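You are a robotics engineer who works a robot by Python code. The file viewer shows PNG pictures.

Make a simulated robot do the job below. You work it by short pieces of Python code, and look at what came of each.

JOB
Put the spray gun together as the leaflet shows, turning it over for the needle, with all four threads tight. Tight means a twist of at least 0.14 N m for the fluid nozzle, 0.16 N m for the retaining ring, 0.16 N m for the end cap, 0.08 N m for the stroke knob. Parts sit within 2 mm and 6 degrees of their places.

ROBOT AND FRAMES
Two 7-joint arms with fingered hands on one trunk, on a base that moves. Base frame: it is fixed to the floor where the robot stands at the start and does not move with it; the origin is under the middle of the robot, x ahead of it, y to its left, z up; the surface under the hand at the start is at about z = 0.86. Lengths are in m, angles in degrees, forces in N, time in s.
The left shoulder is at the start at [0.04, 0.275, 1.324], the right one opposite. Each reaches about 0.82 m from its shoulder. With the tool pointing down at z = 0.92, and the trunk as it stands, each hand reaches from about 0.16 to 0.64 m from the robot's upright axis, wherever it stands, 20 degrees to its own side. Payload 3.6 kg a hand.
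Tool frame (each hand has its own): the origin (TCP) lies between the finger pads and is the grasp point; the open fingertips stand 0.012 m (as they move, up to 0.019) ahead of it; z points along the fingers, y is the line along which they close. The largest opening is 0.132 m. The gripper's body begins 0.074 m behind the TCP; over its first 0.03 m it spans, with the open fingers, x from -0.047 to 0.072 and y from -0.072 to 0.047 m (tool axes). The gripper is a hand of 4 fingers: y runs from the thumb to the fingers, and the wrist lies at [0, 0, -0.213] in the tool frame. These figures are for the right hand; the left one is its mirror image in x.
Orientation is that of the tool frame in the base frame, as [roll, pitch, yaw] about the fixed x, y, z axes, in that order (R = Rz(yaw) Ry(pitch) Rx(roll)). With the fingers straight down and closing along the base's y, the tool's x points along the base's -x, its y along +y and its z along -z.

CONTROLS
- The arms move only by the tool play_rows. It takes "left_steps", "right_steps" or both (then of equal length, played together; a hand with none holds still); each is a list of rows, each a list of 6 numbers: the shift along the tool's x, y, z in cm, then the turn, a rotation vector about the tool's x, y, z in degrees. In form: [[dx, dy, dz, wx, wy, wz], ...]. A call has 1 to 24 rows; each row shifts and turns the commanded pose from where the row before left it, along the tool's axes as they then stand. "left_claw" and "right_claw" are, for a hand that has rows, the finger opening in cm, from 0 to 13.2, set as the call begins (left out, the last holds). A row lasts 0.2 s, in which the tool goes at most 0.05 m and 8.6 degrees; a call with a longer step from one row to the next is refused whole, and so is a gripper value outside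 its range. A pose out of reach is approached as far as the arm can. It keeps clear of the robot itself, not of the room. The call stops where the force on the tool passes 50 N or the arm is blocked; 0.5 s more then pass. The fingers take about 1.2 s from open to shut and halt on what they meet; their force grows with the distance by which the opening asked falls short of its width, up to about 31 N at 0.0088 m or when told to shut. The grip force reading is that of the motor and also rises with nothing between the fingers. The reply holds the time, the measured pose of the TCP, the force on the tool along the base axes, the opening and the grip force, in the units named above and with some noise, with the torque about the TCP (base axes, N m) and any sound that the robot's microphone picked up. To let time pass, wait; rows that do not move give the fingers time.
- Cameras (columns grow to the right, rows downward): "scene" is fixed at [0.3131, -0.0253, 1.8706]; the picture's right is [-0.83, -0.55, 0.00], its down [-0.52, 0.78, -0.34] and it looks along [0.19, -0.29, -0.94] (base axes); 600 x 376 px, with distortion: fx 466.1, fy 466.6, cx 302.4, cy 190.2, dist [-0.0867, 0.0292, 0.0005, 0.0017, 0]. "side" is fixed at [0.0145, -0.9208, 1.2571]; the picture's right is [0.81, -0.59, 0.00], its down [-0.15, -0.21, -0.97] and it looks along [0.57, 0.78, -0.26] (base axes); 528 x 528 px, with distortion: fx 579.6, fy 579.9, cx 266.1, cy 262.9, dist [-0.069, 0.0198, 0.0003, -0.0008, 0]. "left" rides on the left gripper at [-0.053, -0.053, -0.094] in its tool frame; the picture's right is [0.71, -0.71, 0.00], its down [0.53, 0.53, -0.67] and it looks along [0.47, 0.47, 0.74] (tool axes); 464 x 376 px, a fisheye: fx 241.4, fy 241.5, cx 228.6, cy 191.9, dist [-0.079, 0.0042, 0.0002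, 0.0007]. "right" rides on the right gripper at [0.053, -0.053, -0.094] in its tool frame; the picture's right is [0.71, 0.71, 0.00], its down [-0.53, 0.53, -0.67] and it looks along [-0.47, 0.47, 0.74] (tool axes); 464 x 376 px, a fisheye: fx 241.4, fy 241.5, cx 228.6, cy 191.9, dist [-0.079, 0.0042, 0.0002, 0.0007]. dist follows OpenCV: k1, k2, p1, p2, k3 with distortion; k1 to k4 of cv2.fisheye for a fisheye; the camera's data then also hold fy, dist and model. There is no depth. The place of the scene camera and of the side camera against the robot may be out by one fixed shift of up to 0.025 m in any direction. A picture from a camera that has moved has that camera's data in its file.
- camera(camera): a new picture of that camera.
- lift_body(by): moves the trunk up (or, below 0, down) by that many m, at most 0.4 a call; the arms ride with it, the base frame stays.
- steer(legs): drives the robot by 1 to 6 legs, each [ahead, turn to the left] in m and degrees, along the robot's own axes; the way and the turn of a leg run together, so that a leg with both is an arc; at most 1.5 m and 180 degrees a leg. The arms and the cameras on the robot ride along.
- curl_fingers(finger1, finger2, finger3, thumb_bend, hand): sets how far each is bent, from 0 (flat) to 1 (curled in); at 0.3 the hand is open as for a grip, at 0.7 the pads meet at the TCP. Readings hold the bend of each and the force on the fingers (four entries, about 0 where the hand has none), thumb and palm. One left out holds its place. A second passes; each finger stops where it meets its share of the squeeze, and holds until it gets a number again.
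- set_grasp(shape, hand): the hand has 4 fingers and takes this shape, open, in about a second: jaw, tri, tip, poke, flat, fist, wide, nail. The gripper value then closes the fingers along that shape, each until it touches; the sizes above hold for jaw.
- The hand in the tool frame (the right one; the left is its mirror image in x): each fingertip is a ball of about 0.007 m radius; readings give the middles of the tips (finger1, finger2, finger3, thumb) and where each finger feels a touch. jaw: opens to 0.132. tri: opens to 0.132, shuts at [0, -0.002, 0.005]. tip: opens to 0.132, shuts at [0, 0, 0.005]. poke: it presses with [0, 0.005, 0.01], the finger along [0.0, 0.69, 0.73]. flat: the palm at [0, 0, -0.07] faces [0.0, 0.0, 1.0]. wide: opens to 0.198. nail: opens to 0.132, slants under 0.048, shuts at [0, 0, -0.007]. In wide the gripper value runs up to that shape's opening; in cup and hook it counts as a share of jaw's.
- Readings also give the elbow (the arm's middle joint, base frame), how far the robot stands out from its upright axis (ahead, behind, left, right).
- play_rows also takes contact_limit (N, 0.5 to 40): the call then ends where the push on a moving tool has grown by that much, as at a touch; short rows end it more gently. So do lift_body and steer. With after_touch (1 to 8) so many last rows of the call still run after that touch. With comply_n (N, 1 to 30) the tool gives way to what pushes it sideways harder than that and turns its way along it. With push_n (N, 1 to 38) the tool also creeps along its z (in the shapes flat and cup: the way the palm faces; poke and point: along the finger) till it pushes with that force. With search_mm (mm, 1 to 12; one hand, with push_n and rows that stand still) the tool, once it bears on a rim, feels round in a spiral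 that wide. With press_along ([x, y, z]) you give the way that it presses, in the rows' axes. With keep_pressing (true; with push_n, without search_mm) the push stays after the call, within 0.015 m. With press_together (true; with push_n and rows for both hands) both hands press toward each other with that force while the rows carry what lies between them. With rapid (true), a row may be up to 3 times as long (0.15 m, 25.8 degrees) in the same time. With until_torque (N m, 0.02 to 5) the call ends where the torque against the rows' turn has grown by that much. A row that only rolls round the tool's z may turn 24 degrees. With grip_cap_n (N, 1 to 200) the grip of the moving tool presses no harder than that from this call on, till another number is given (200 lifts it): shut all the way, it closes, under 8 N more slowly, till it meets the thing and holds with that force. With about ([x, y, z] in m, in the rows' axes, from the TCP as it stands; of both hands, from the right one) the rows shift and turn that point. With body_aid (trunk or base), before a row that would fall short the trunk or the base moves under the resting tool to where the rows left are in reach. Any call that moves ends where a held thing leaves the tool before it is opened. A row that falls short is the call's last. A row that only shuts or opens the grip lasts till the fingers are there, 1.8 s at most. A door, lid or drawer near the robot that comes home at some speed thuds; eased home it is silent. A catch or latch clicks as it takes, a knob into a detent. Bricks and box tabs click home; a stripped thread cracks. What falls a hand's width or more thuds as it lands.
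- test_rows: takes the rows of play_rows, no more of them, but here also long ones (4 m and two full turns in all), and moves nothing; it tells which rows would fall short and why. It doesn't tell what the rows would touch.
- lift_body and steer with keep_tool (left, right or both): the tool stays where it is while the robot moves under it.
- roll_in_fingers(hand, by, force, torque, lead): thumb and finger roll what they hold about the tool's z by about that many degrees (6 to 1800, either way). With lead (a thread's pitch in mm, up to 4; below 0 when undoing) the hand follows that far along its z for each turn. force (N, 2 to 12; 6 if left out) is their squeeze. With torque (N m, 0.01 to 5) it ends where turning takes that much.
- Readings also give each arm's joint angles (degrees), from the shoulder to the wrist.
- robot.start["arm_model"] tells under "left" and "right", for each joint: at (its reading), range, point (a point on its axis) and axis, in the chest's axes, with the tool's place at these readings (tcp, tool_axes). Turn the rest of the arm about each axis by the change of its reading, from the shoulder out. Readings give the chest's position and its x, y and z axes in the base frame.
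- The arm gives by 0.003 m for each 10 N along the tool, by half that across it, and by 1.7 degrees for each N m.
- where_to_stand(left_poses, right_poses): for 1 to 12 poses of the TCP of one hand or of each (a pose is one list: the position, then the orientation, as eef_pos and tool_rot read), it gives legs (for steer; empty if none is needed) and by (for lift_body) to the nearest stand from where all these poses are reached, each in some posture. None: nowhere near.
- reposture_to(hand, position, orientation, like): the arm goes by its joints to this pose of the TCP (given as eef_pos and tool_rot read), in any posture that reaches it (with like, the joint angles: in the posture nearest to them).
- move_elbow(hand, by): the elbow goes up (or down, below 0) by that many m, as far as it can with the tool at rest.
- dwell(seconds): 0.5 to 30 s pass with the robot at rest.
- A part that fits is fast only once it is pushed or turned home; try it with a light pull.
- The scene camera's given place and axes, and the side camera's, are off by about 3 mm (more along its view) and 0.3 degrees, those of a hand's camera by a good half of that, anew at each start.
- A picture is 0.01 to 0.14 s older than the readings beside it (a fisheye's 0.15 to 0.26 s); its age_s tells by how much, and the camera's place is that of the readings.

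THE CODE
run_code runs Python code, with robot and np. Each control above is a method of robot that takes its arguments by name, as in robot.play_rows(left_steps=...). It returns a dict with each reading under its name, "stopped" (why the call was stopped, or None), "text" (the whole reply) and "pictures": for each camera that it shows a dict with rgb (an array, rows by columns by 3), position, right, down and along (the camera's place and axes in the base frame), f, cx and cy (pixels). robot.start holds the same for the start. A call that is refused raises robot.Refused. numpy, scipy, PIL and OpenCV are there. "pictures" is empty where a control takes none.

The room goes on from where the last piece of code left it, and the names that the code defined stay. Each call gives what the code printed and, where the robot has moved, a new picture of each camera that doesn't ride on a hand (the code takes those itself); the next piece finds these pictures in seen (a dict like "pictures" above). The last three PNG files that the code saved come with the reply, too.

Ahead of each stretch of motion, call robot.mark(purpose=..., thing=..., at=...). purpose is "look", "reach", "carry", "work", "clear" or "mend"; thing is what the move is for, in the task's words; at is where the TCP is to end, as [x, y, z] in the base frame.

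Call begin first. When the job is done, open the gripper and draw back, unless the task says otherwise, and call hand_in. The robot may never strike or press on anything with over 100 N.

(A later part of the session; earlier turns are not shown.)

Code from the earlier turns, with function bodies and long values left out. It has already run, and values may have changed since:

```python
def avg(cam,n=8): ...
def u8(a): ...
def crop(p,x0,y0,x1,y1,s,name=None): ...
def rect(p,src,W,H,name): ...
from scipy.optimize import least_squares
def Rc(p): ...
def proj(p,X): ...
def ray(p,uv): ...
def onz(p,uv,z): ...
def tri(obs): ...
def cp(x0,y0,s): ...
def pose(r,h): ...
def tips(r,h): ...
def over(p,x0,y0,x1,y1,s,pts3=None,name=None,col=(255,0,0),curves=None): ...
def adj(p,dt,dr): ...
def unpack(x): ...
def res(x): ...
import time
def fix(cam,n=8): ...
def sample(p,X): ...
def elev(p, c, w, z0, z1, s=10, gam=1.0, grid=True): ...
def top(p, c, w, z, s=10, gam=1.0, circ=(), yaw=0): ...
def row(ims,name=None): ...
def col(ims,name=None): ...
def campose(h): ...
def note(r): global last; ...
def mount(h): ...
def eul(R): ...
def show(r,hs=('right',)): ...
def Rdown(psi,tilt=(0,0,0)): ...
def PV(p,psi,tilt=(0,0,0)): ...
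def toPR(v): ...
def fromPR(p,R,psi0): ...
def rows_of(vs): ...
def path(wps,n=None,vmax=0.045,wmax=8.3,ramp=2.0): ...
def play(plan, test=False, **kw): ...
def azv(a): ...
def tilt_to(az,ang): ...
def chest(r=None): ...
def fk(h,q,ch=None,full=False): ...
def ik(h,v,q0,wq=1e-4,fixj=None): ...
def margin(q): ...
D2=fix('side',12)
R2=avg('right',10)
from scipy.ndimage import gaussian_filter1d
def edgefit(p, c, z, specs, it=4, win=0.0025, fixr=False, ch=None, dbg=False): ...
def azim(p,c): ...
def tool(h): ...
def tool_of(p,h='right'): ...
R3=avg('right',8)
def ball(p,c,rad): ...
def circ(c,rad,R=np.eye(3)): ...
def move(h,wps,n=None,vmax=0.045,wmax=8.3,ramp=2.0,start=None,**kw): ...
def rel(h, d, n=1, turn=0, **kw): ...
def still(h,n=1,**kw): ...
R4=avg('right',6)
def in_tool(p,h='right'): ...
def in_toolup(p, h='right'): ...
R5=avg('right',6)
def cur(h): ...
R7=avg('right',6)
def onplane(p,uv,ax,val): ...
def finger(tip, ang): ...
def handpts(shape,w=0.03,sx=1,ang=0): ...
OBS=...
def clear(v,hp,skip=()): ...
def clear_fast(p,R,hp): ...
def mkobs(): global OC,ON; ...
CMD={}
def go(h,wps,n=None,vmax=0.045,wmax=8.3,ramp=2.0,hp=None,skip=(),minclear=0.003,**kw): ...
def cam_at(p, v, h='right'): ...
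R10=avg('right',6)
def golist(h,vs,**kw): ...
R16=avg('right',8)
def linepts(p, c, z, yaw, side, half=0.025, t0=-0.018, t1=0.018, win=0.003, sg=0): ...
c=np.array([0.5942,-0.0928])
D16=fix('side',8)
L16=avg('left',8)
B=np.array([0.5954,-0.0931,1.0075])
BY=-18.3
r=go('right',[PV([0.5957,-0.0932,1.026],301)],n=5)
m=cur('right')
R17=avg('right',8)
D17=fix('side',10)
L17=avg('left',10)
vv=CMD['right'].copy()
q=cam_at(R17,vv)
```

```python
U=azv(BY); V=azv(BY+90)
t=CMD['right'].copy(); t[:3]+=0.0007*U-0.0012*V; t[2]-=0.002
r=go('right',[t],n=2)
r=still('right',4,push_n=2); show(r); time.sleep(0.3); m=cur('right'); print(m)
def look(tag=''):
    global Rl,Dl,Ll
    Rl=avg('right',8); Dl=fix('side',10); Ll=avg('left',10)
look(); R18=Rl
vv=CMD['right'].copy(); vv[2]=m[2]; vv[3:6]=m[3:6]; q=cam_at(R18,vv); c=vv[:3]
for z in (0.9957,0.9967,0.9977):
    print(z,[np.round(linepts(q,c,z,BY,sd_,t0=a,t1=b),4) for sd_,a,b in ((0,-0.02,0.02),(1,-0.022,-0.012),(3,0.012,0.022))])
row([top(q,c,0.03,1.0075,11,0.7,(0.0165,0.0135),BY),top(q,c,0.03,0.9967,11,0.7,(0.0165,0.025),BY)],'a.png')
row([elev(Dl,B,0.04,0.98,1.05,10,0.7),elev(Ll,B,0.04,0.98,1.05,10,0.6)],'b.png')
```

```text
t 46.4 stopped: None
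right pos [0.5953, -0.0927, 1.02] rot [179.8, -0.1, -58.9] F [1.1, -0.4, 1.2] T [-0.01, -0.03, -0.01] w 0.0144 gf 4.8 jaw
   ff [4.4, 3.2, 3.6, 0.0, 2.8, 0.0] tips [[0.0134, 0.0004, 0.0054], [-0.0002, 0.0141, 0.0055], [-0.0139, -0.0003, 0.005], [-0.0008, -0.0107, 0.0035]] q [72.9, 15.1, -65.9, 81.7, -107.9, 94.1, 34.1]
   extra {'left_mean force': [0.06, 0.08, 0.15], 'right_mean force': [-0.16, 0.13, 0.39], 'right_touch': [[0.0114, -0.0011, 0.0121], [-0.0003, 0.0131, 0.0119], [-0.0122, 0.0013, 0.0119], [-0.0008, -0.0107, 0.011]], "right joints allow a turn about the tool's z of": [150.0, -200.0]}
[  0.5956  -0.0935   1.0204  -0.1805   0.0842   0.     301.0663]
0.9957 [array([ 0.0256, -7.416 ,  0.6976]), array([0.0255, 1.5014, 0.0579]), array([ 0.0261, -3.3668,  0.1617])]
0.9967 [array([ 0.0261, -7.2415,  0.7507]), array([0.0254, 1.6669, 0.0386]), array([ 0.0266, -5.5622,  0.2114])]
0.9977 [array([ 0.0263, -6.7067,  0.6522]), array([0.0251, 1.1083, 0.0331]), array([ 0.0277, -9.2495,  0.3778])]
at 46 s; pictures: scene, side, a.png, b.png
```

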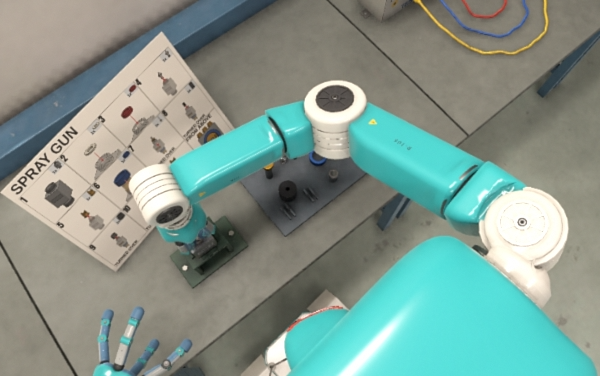

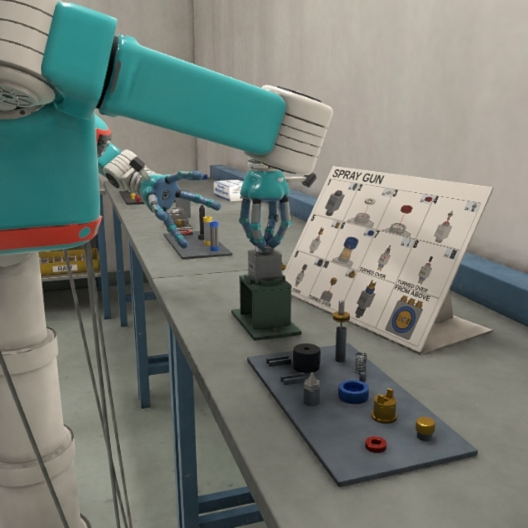

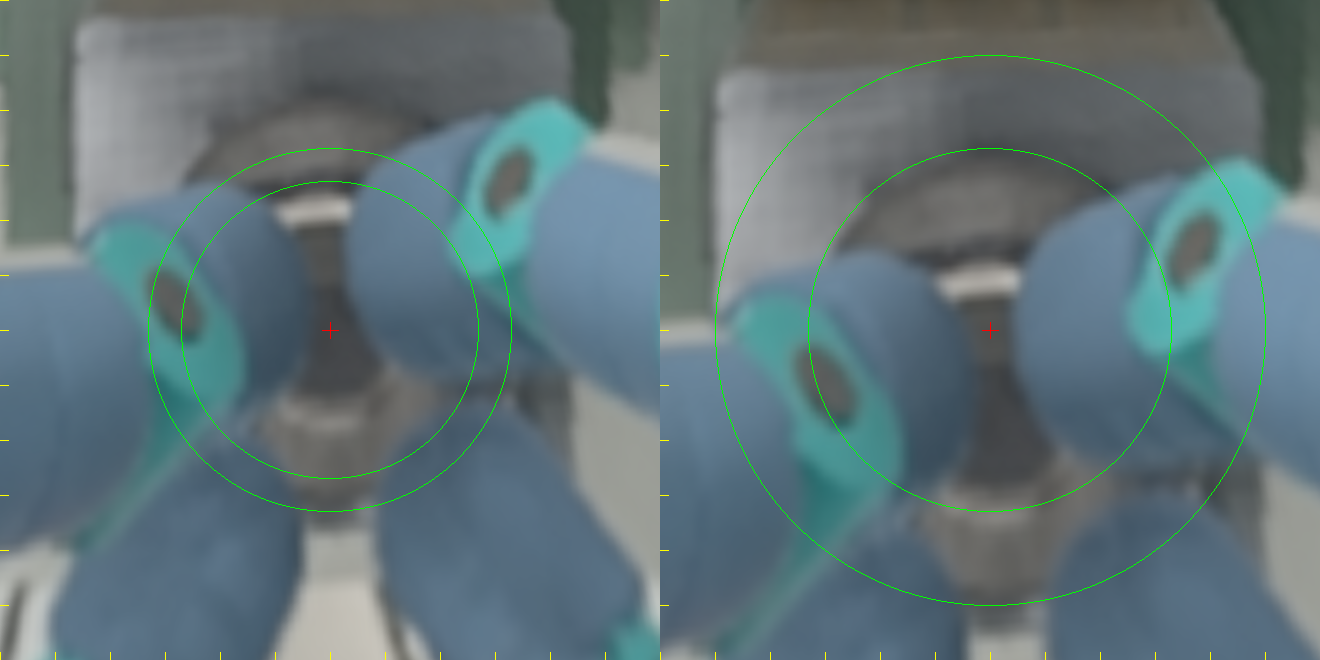

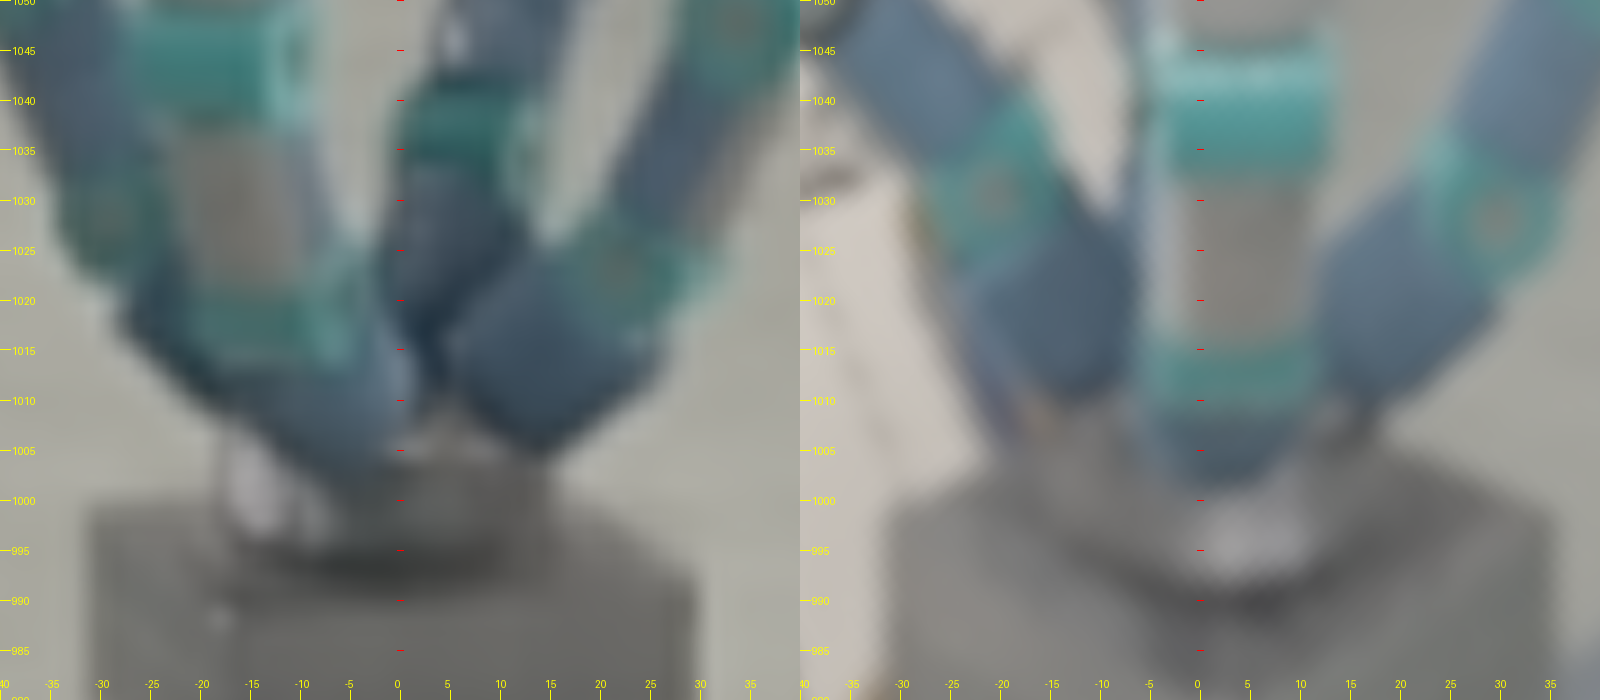

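```python
CMD['right'][2]=1.0200
t=CMD['right'].copy(); t[:3]+=-0.0008*U
r=go('right',[t],n=3,push_n=2.5); show(r); time.sleep(0.3); m=cur('right'); print(m)
look(); R19=Rl
vv=CMD['right'].copy(); vv[2]=1.020; vv[3:6]=m[3:6]; q=cam_at(R19,vv); c=vv[:3]
row([top(q,c,0.03,1.0075,11,0.6,(0.0165,0.0135),BY),top(q,c,0.03,0.9967,11,0.6,(0.0165,0.025),BY)],'a.png')
```

```text
STOP/PUSH: None
t 47.2 stopped: None
right pos [0.5951, -0.0927, 1.0197] rot [179.9, -0.1, -58.9] F [-0.1, -0.5, 4.1] T [-0.02, 0.01, -0.01] w 0.0145 gf 5.1 jaw
   ff [6.8, 3.6, 7.4, 0.0, 3.0, 0.0] tips [[0.0134, 0.0004, 0.0054], [-0.0002, 0.0141, 0.0055], [-0.0139, -0.0003, 0.005], [-0.0008, -0.0107, 0.0035]] q [72.9, 15.1, -65.9, 81.8, -108.0, 94.0, 34.2]
   extra {'right_touch': [[0.0118, -0.0003, 0.0113], [0.0002, 0.0133, 0.0114], [-0.0131, -0.0006, 0.0118], [-0.0011, -0.0113, 0.0112]], "right joints allow a turn about the tool's z of": [150.0, -200.0]}
[  0.5955  -0.0935   1.0201  -0.1543  -0.0174   0.     301.0528]
at 47 s; pictures: scene, side, a.png
```

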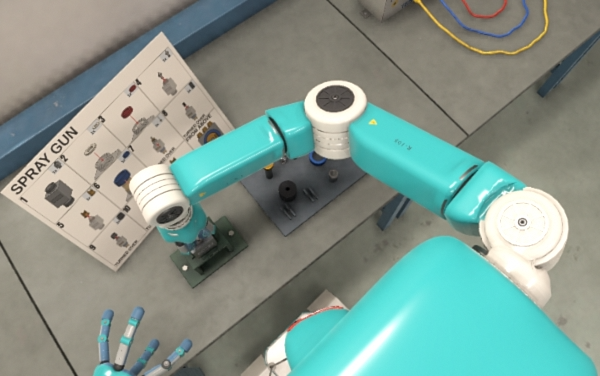

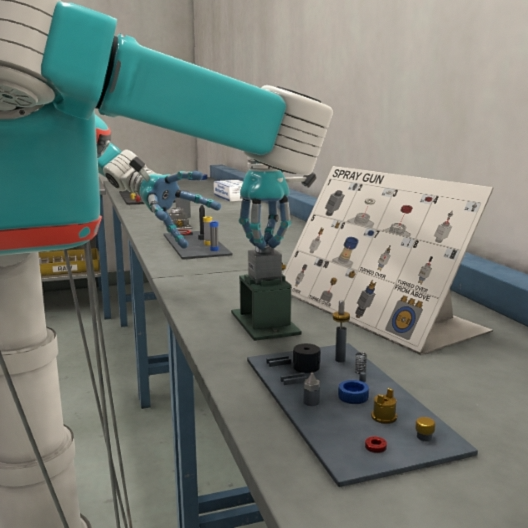

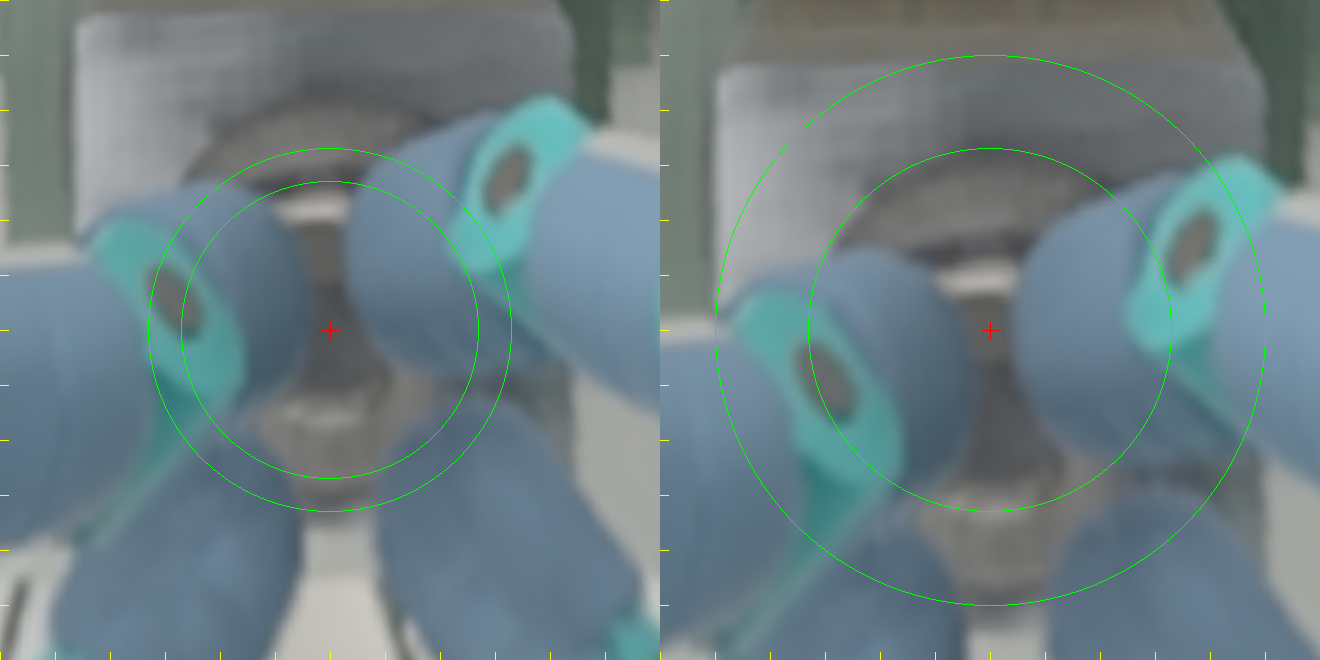

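```python
robot.mark(purpose='clear',thing='white seal',at=[0.5954,-0.0935,1.06])
t=CMD['right'].copy(); vs=[]
for dz in (0.0008,0.0012,0.0015,0.002,0.008,0.022,0.036,0.042):
    w=t.copy(); w[2]+=dz; vs.append(w)
r=golist('right',vs,right_claw=3.6); show(r); time.sleep(0.3); m=cur('right'); print(m)
look(); R20=Rl
vv=CMD['right'].copy(); vv[3:6]=m[3:6]; q=cam_at(R20,vv); c=vv[:3]
row([top(q,c,0.03,1.0075,11,0.7,(0.0165,0.0135),BY),elev(Ll,B,0.03,0.98,1.04,11,0.6)],'a.png')
```

```text
t 49.8 stopped: None
right pos [0.5944, -0.0935, 1.0618] rot [179.8, -0.1, -58.9] F [0.5, 0.0, 0.6] T [-0.01, 0.0, 0.01] w 0.0373 gf 0.1 jaw
   ff [0.0, 0.0, 0.0, 0.0, 0.1, 0.1] tips [[0.0247, 0.0003, 0.0045], [0.0003, 0.0248, 0.0055], [-0.0248, 0.0006, 0.0051], [0.0009, -0.0245, 0.0052]] q [76.4, 16.3, -63.2, 83.5, -104.5, 97.6, 35.3]
   extra {"right joints allow a turn about the tool's z of": [140.0, -200.0]}
[  0.5943  -0.0943   1.0619  -0.157    0.072    0.     301.0536]
at 50 s; pictures: scene, side, a.png
```

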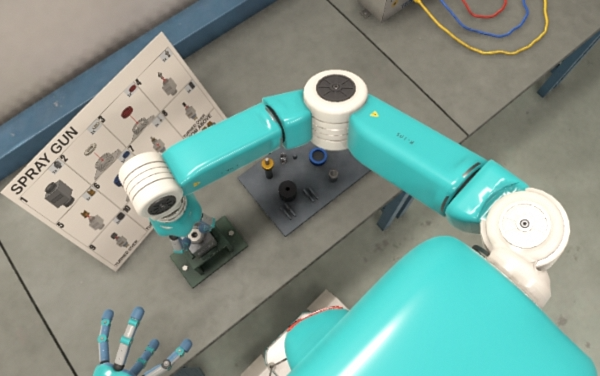

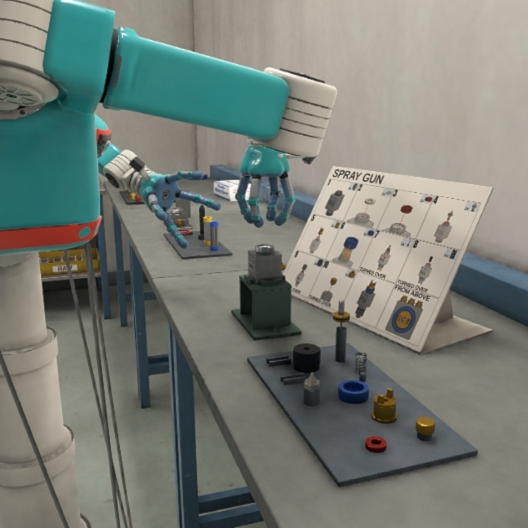

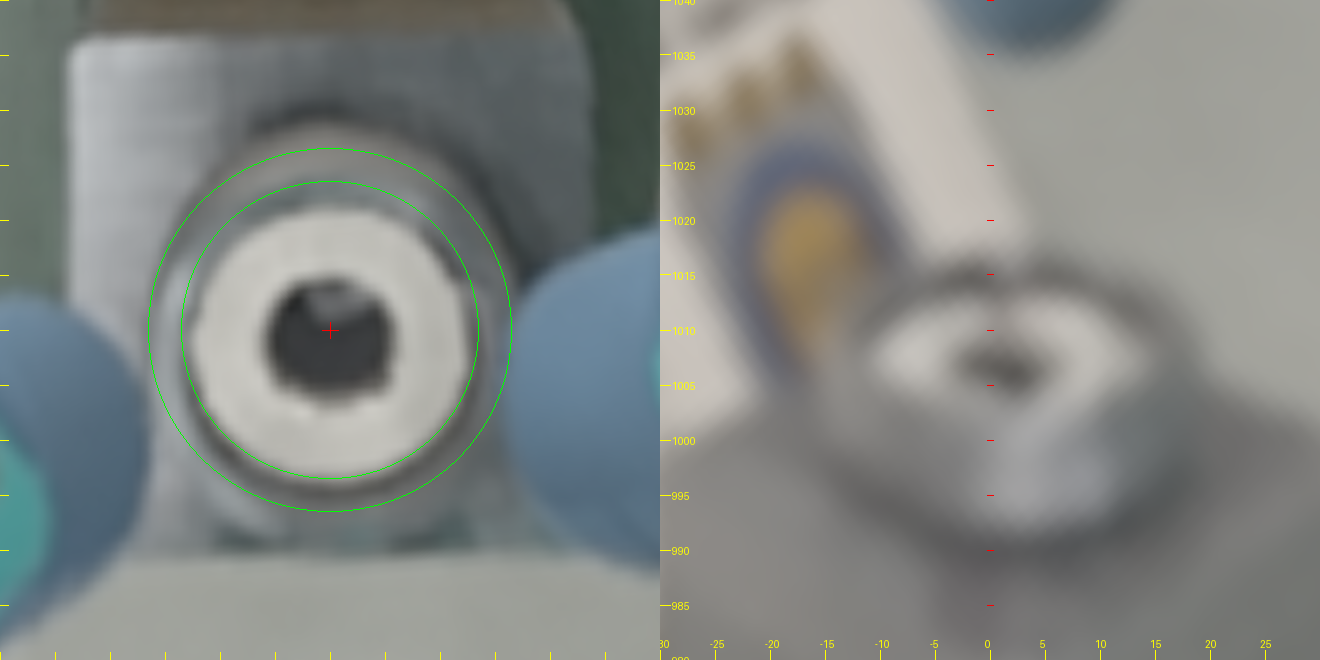

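```python
print(edgefit(q,c,1.005,[(0.0125,0,80,260,-1),(0.006,0,-100,80,1)]))
a=azim(R3,(0.449,-0.515))
for p in (R2,R3): print(edgefit(p,(0.449,-0.515),0.875,[(0.0125,0,a-80,a+80,-1),(0.0058,0,0,360,1)],ch=[1,-0.5,-0.5]))
OBS['red']=((0.449,-0.515),0.0125,0.867,0.876)
robot.mark(purpose='reach',thing='red ring',at=[0.449,-0.515,0.881])
hpj=handpts('jaw',0.036,ang=30)
print([(psi,clear(PV([0.449,-0.515,0.881],psi),hpj,('red',))) for psi in (260,270,285,301,315)])
r=go('right',[PV([0.55,-0.22,1.04],295),PV([0.462,-0.47,0.975],285),PV([0.449,-0.515,0.905],280)],hp=hpj); show(r); time.sleep(0.3); m=cur('right'); print(m)
R21=avg('right',8); vv=CMD['right'].copy(); vv[3:6]=m[3:6]; q=cam_at(R21,vv); a=azim(q,(0.449,-0.515))
for z in (0.874,0.875,0.876): print(edgefit(q,(0.449,-0.515),z,[(0.0125,0,a-80,a+80,-1),(0.0058,0,a+90,a+270,1)],ch=[1,-0.5,-0.5]))
top(q,(0.449,-0.515),0.03,0.875,12,0.6,(0.0125,0.006)).save('a.png')
```

```text
(array([ 0.5928, -0.0937,  1.005 ]), array([0.0127, 0.0062]), 0.11664182030125858)
(array([ 0.4473, -0.5158,  0.875 ]), array([0.0125, 0.0059]), 0.19719717420936705)
(array([ 0.4483, -0.5153,  0.875 ]), array([0.0124, 0.0061]), 0.12299906232299436)
[(260, (np.float64(0.011272357402313573), 'knob')), (270, (np.float64(0.0142119288919393), 'knob')), (285, (np.float64(0.010170473246169558), 'aircap')), (301, (np.float64(0.004797622623401103), 'aircap')), (315, (np.float64(0.005975913054761152), 'aircap'))]
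clearance (np.float64(0.018060118255469625), 'red') rows 13
t 52.8 stopped: None
right pos [0.4477, -0.5134, 0.9039] rot [-180.0, 0.1, -79.8] F [0.2, 0.4, 0.7] T [0.01, 0.02, 0.02] w 0.0373 gf 0.1 jaw
   ff [0.0, 0.0, 0.0, 0.0, 0.1, 0.0] tips [[0.0247, 0.0003, 0.0045], [0.0003, 0.0248, 0.0055], [-0.0248, 0.0006, 0.0051], [0.0009, -0.0245, 0.0052]] q [31.8, 74.6, -55.8, 103.2, -107.2, 68.6, 13.5]
   extra {"right joints allow a turn about the tool's z of": [160.0, -190.0]}
[  0.448   -0.5142   0.9038   0.1436  -0.0062   0.     280.222 ]
(array([ 0.4517, -0.5179,  0.874 ]), array([0.0121, 0.006 ]), 0.14286673054000193)
(array([ 0.4522, -0.5183,  0.875 ]), array([0.0121, 0.0059]), 0.16115203056689398)
(array([ 0.4527, -0.5186,  0.876 ]), array([0.012 , 0.0059]), 0.15986256768065787)
at 53 s; pictures: scene, side, a.png
```

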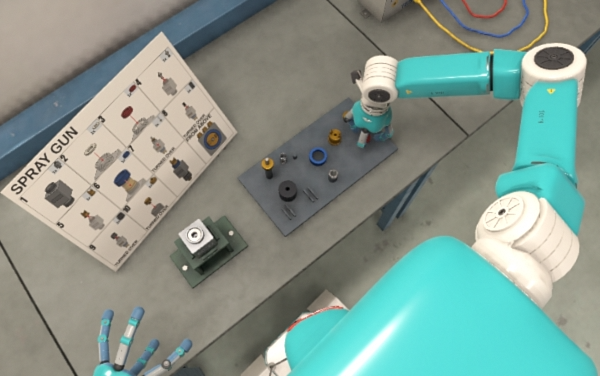

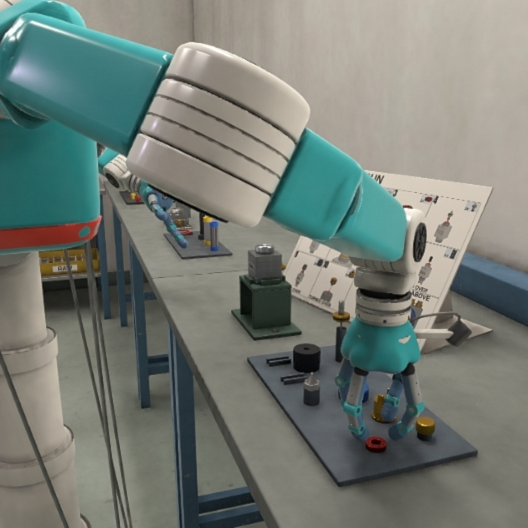

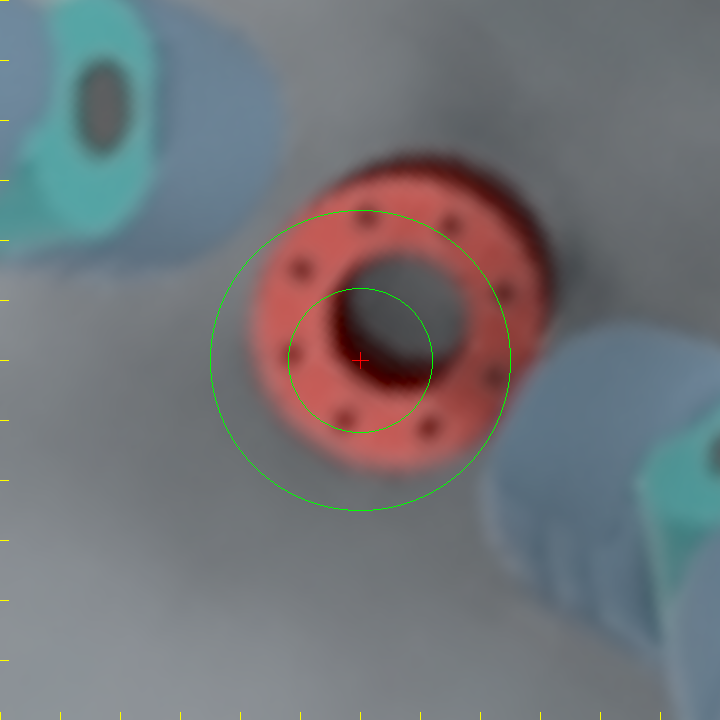

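```python
R22=avg('right',8); m=cur('right'); print(m, tool('right')[0])
for p in (R21,R22):
    print(p['position'],p['age_s'],edgefit(in_toolup(p),(0.004,0.003),-0.0303,[(0.0125,0,150,300,-1),(0.0058,0,-40,130,1)],ch=[1,-0.5,-0.5]))
for nm,p in (('R2',R2),('R3',R3),('R4',R4),('R5',R5),('R7',R7),('R10',R10),('R22',R22)):
    a=azim(p,(0.449,-0.515))
    try: print(nm,edgefit(p,(0.449,-0.516),0.8735,[(0.0123,0,a-80,a+80,-1),(0.0059,0,a+90,a+270,1)],ch=[1,-0.5,-0.5],win=0.004,fixr=True))
    except Exception as e: print(nm,e)
```

```text
[  0.448   -0.5142   0.9038   0.1436  -0.0062   0.     280.222 ] [ 0.4483 -0.515   0.9036]
[ 0.5098 -0.558   0.9975] 0.221 (array([ 0.0037,  0.0025, -0.0303]), array([0.0121, 0.0059]), 0.13511620368089963)
[ 0.5098 -0.558   0.9975] 0.221 (array([ 0.0037,  0.0025, -0.0303]), array([0.0121, 0.0059]), 0.1364507252495078)
R2 (array([ 0.4464, -0.516 ,  0.8735]), array([0.0123, 0.0059]), 0.18187077648739414)
R3 (array([ 0.4473, -0.5156,  0.8735]), array([0.0123, 0.0059]), 0.30220905209624693)
R4 (array([ 0.4473, -0.5137,  0.8735]), array([0.0123, 0.0059]), 0.3849118982466662)
R5 (array([ 0.4451, -0.516 ,  0.8735]), array([0.0123, 0.0059]), 0.6029188716275644)
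R7 (array([ 0.449 , -0.5182,  0.8735]), array([0.0123, 0.0059]), 0.4172946735967412)
R10 (array([ 0.4473, -0.5161,  0.8735]), array([0.0123, 0.0059]), 0.2523302895364437)
R22 (array([ 0.4516, -0.5182,  0.8735]), array([0.0123, 0.0059]), 0.10828310033421384)
at 53 s; pictures: none, as the robot has not moved
```

```python
D22=fix('side',8)
row([elev(D2,(0.4499,-0.5137),0.025,0.855,0.90,12,0.7),elev(D22,(0.4499,-0.5137),0.025,0.855,0.90,12,0.7)],'a.png')
row([top(p,(0.47,-0.51),0.07,0.8735,5,0.6) for p in (R3,R22)],'b.png')
crop(R22,0,0,464,376,2,'c.png')
print(last['text'])
```

```text
clock: 52.8
left_eef_pos: [0.5433, 0.0892, 1.0537]
left_tool_rot: [-179.2, 71.9, 105.7]
left_wrist_force: [-0.1, 0.1, 0.2]
left_wrist_torque: [-0.02, 0.03, 0.0]
left_gripper_width: 0.1318
left_grasp_force: 0.0
left_shape: jaw
left_bend: [0.3, 0.3, 0.3, 0.3]
left_finger forces: [0.0, 0.0, 0.0, 0.0, 0.1, 0.0]
left_fingertips: [[-0.0736, 0.0008, 0.0046], [-0.0009, 0.0739, 0.0052], [0.0736, -0.0001, 0.0052], [0.0002, -0.0724, 0.0058]]
left_joint angles: [22.3, 79.2, -59.0, 132.1, -160.0, -2.6, -53.8]
left_elbow: [0.3916, 0.5328, 1.2371]
right_eef_pos: [0.4477, -0.5134, 0.9039]
right_tool_rot: [-180.0, 0.1, -79.8]
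right_wrist_force: [0.2, 0.4, 0.7]
right_wrist_torque: [0.01, 0.02, 0.02]
right_gripper_width: 0.0373
right_grasp_force: 0.1
right_shape: jaw
right_bend: [0.59, 0.59, 0.59, 0.58]
right_finger forces: [0.0, 0.0, 0.0, 0.0, 0.1, 0.0]
right_fingertips: [[0.0247, 0.0003, 0.0045], [0.0003, 0.0248, 0.0055], [-0.0248, 0.0006, 0.0051], [0.0009, -0.0245, 0.0052]]
right_joint angles: [31.8, 74.6, -55.8, 103.2, -107.2, 68.6, 13.5]
right_elbow: [0.1938, -0.5945, 1.232]
right joints allow a turn about the tool's z of: [160.0, -190.0]
trunk travel left (down, up): [-0.575, 0.101]
robot x, y, heading: [0.1673, -0.0103, -12.1]
stands out: [0.474, 0.258, 0.644, 0.632]
chest position: [0.1701, -0.0128, 1.2977]
chest axes: [[0.9786, -0.2056, -0.0031], [0.2056, 0.9786, 0.0], [0.003, -0.0007, 1.0]]
at 53 s; pictures: a.png, b.png, c.png
```

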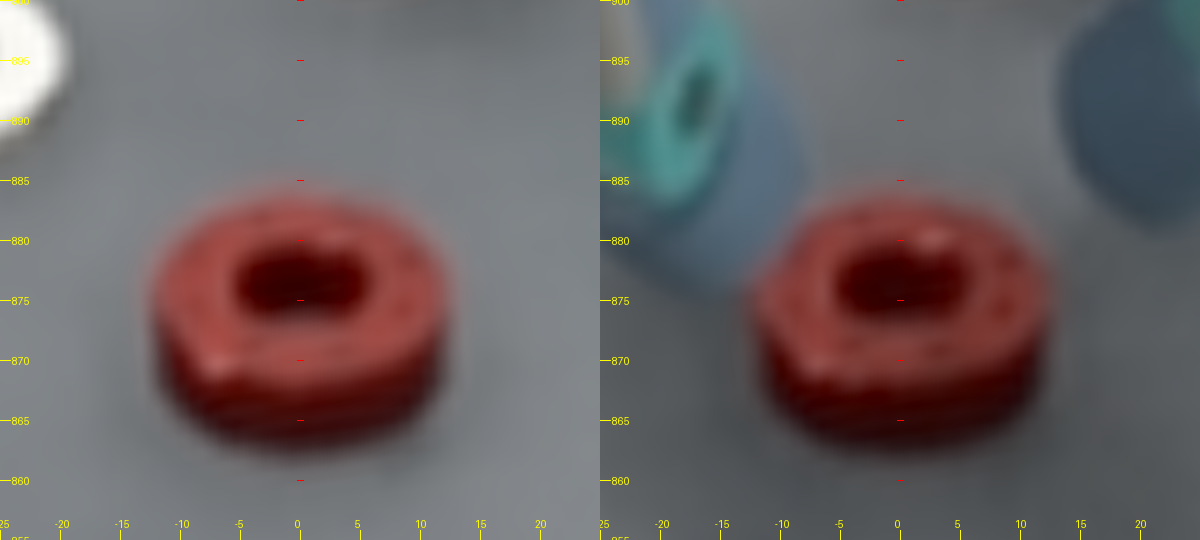

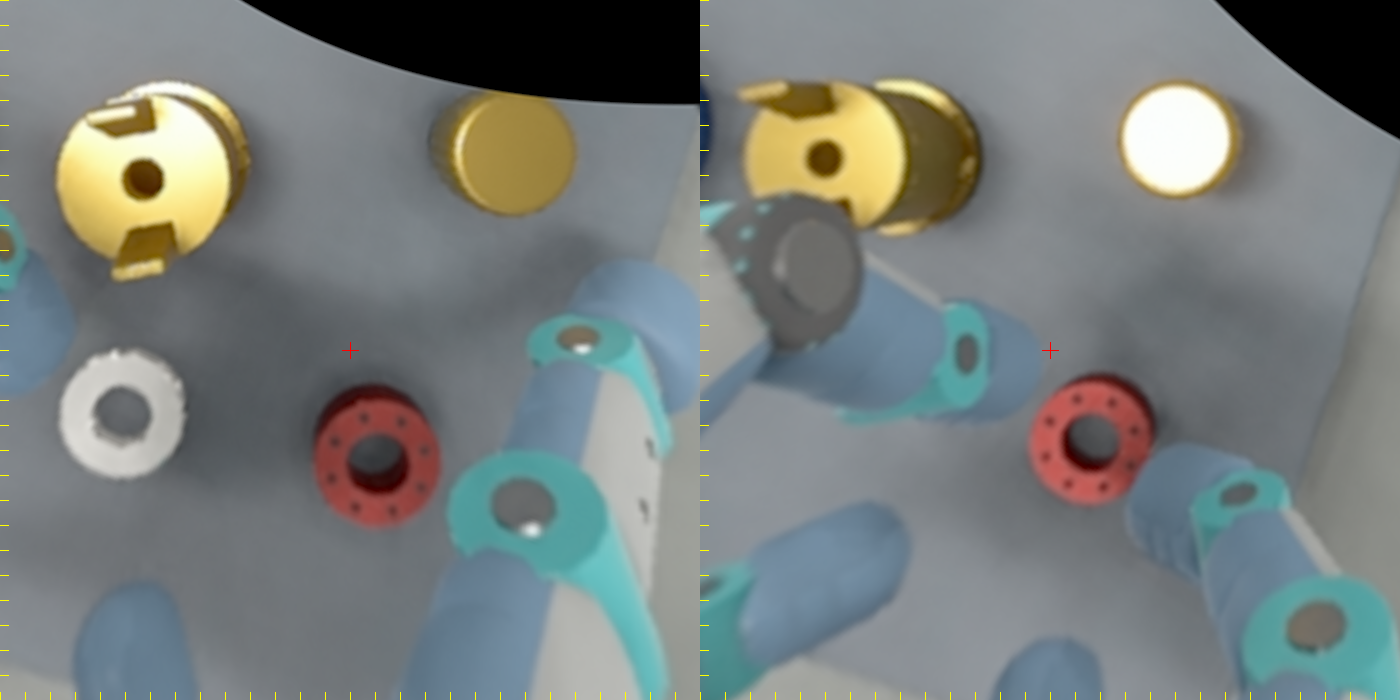

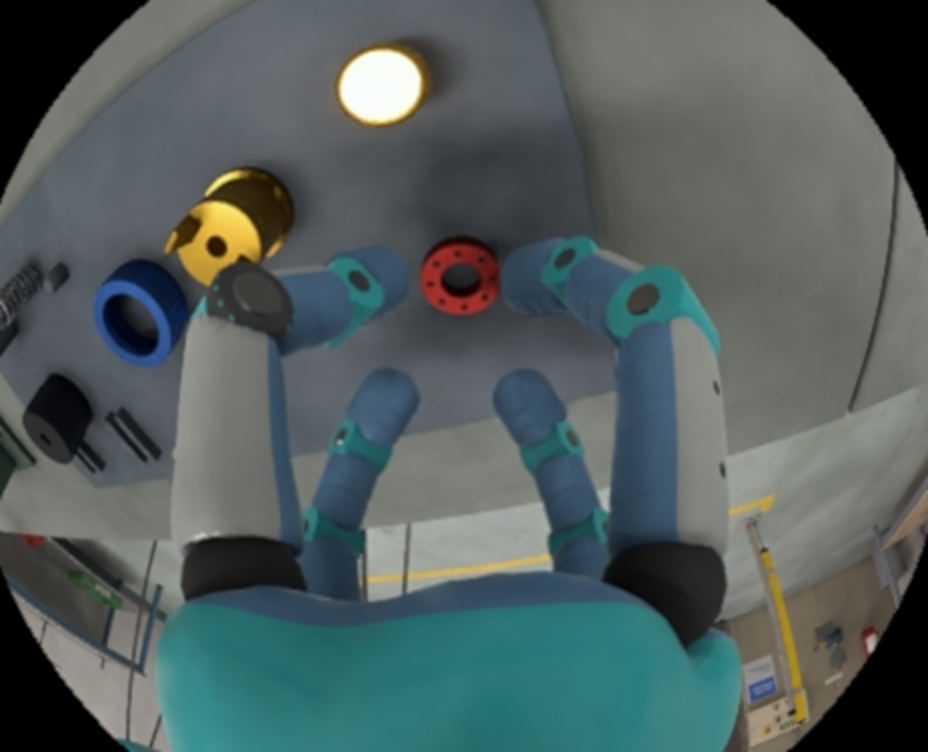

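```python
def go(h,wps,n=None,vmax=0.045,wmax=8.3,ramp=2.0,hp=None,skip=(),minclear=0.003,rest=0,**kw):
    pr=path([CMD[h]]+list(wps),n=n,vmax=vmax,wmax=wmax,ramp=ramp)
    if hp is not None:
        dense=[a+(b-a)*t for a,b in zip(pr[:-1],pr[1:]) for t in (0.25,0.5,0.75,1)]
        d=min(clear(v,hp,skip) for v in dense); print('clearance',d,'rows',len(pr)-1)
        assert d[0]>minclear
    if rest: pr=np.vstack([pr]+[pr[-1]]*rest)
    r=play({h:pr},**kw)
    CMD[h]=pr[-1].copy()
    if r['stopped'] or kw.get('push_n') or kw.get('comply_n'):
        print('STOP/PUSH:',r['stopped']); m=cur(h)
        if r['stopped']: CMD[h]=m
        else: CMD[h][2]=m[2]
    return r
CMD['right'][:3]=[0.4483,-0.5145,0.9040]
r=go('right',[PV([0.4473,-0.516,0.8825],280)],n=4,rest=1); show(r); print(cur('right'))
R22=avg('right',6)
for z in (-0.008,-0.009,-0.010): print(edgefit(in_toolup(R22),(0,0),z,[(0.0123,0,150,300,-1),(0.0059,0,-40,130,1)],ch=[1,-0.5,-0.5]))
top(in_toolup(R22),(0,0),0.03,-0.009,12,0.6,(0.0125,0.006)).save('a.png')
```

```text
t 54.0 stopped: None
right pos [0.4483, -0.5154, 0.8829] rot [-180.0, 0.0, -79.7] F [0.1, 0.1, -0.5] T [0.01, 0.01, 0.03] w 0.0373 gf 0.1 jaw
   ff [0.0, 0.0, 0.0, 0.0, 0.0, 0.1] tips [[0.0247, 0.0003, 0.0045], [0.0003, 0.0248, 0.0055], [-0.0248, 0.0006, 0.0051], [0.0009, -0.0245, 0.0052]] q [30.7, 72.6, -56.8, 100.4, -108.9, 66.7, 12.4]
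   extra {"right joints allow a turn about the tool's z of": [200.0, -190.0]}
[  0.4473  -0.5161   0.8831   0.0471   0.0551   0.     280.2903]
(array([-0.0015,  0.003 , -0.008 ]), array([0.0124, 0.0061]), 0.08692457955121122)
(array([-0.002 ,  0.0025, -0.009 ]), array([0.0126, 0.0062]), 0.09073664624087863)
(array([-0.0026,  0.002 , -0.01  ]), array([0.0127, 0.0063]), 0.09072235287058833)
at 54 s; pictures: scene, side, a.png
```

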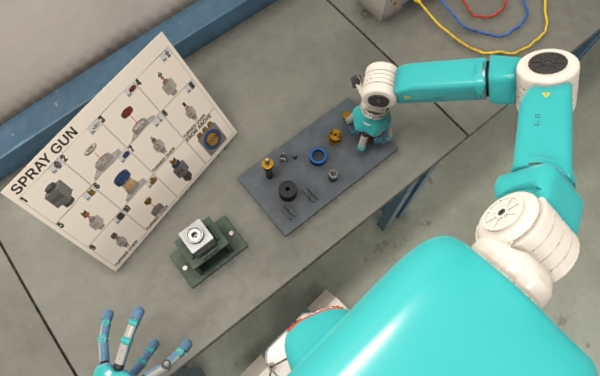

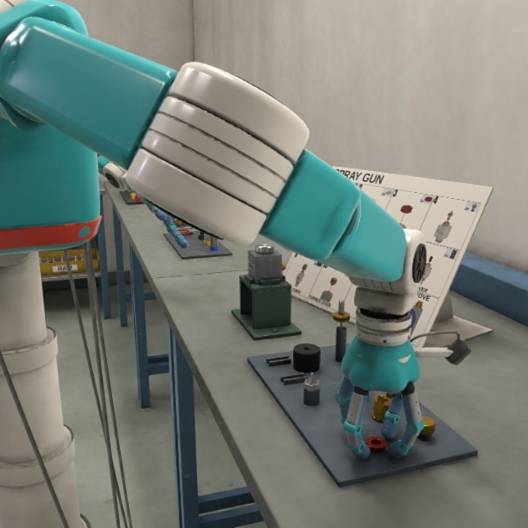

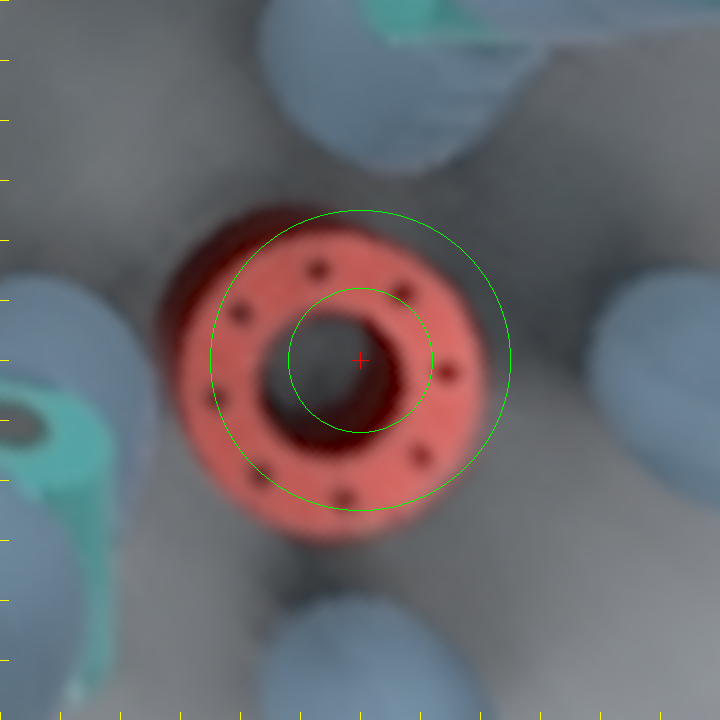

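```python
def tu(h,X,Y,dz=0,dpsi=0):
    # target = CMD shifted by (X,Y) of the z-up tool frame
    v=CMD[h].copy(); v[:3]+=X*azv(v[6])+Y*azv(v[6]+90); v[2]+=dz; v[6]+=dpsi; return v
r=go('right',[tu('right',-0.002,0.0025,-0.0012)],n=2,rest=2); show(r); print(cur('right'))
R23=avg('right',6)
e=edgefit(in_toolup(R23),(0,0),-0.0077,[(0.0123,0,150,300,-1),(0.0059,0,-40,130,1)],ch=[1,-0.5,-0.5]); print(e)
if np.hypot(*e[0][:2])<0.0013:
    r=still('right',5,right_claw=0,grip_cap_n=6); show(r)
R24=avg('right',6)
row([top(in_toolup(p),(0,0),0.025,-0.0077,12,0.6,(0.0125,0.006)) for p in (R23,R24)],'a.png')
```

```text
t 54.9 stopped: None
right pos [0.4499, -0.5115, 0.8822] rot [-180.0, 0.0, -79.8] F [0.2, 0.1, 0.0] T [0.0, 0.02, -0.02] w 0.0373 gf 0.1 jaw
   ff [0.0, 0.0, 0.0, 0.0, 0.0, 0.1] tips [[0.0247, 0.0003, 0.0045], [0.0003, 0.0248, 0.0055], [-0.0248, 0.0006, 0.0051], [0.0009, -0.0245, 0.0052]] q [31.0, 72.0, -56.9, 99.9, -109.1, 67.0, 12.6]
   extra {'left_mean force': [-0.17, 0.12, -0.16], 'right_mean force': [-0.46, -0.15, 0.19], "right joints allow a turn about the tool's z of": [200.0, -190.0]}
[  0.4499  -0.5133   0.8817   0.0504   0.017    0.     280.2617]
(array([-0.0005, -0.0006, -0.0077]), array([0.0126, 0.0061]), 0.12560792744999508)
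t 56.7 stopped: None
right pos [0.4496, -0.5136, 0.8842] rot [-180.0, 0.0, -79.8] F [-0.8, -1.1, 5.1] T [-0.05, 0.0, -0.03] w 0.0201 gf 6.0 jaw
   ff [6.9, 4.6, 5.9, 0.0, 1.0, 0.0] tips [[0.0141, -0.0004, 0.0036], [0.0003, 0.0136, 0.0046], [-0.0129, 0.0002, 0.0034], [-0.0004, -0.013, 0.0027]] q [31.0, 72.3, -56.8, 100.4, -109.1, 67.1, 12.9]
   extra {'left_mean force': [0.08, 0.13, 0.04], 'right_mean force': [-0.42, -0.04, 2.21], 'right_touch': [[0.0122, -0.0018, 0.0094], [0.0008, 0.0109, 0.0095], [-0.012, -0.001, 0.011], [-0.0012, -0.0131, 0.0094]], "right joints allow a turn about the tool's z of": [200.0, -190.0]}
at 57 s; pictures: scene, side, a.png
```

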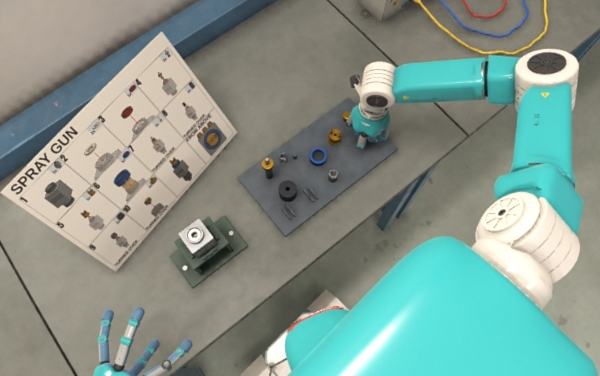

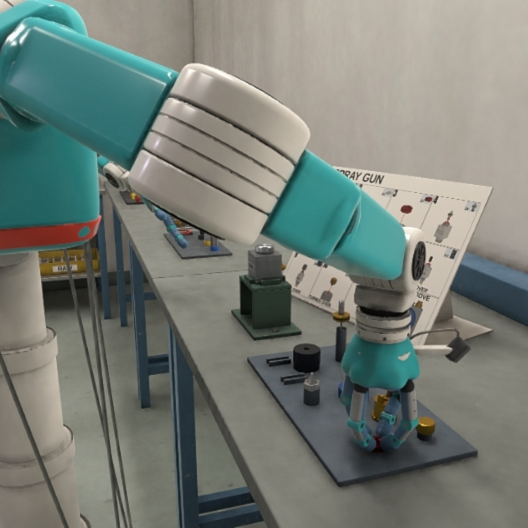

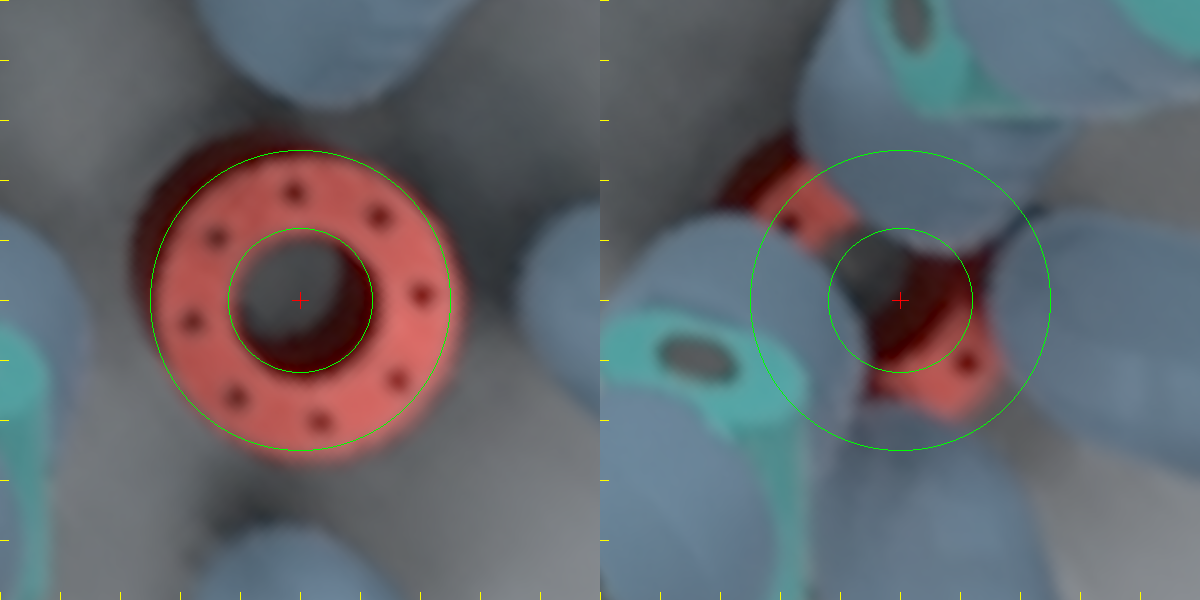

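```python
robot.mark(purpose='carry',thing='red ring',at=[0.594,-0.094,1.02])
r=go('right',[tu('right',0,0,0.009)],n=3,rest=2); show(r); print(cur('right'))
R25=avg('right',6); D25=fix('side',8)
row([top(in_toolup(p),(0,0),0.025,-0.0105,12,0.6,(0.0125,0.006)) for p in (R24,R25)],'a.png')
crop(D25,345,405,410,465,14,'b.png')
```

```text
t 57.8 stopped: None
right pos [0.4494, -0.5131, 0.8897] rot [-180.0, 0.1, -79.8] F [-0.1, 0.2, 0.3] T [0.01, -0.01, -0.01] w 0.0201 gf 6.0 jaw
   ff [4.1, 3.4, 3.9, 0.1, 1.0, 0.0] tips [[0.0141, -0.0004, 0.0036], [0.0003, 0.0136, 0.0046], [-0.0129, 0.0002, 0.0034], [-0.0004, -0.013, 0.0027]] q [31.3, 72.9, -56.4, 101.3, -108.5, 67.7, 13.1]
   extra {'left_mean force': [0.25, 0.33, -0.63], 'right_mean force': [-0.59, -0.17, 0.4], 'right_touch': [[0.0121, -0.0017, 0.0107], [0.0007, 0.0112, 0.0108], [-0.0119, -0.0025, 0.0114], [0.0013, -0.0132, 0.0099]], "right joints allow a turn about the tool's z of": [200.0, -190.0]}
[  0.4497  -0.5141   0.8901   0.1423   0.0275   0.     280.2314]
at 58 s; pictures: scene, side, a.png, b.png
```

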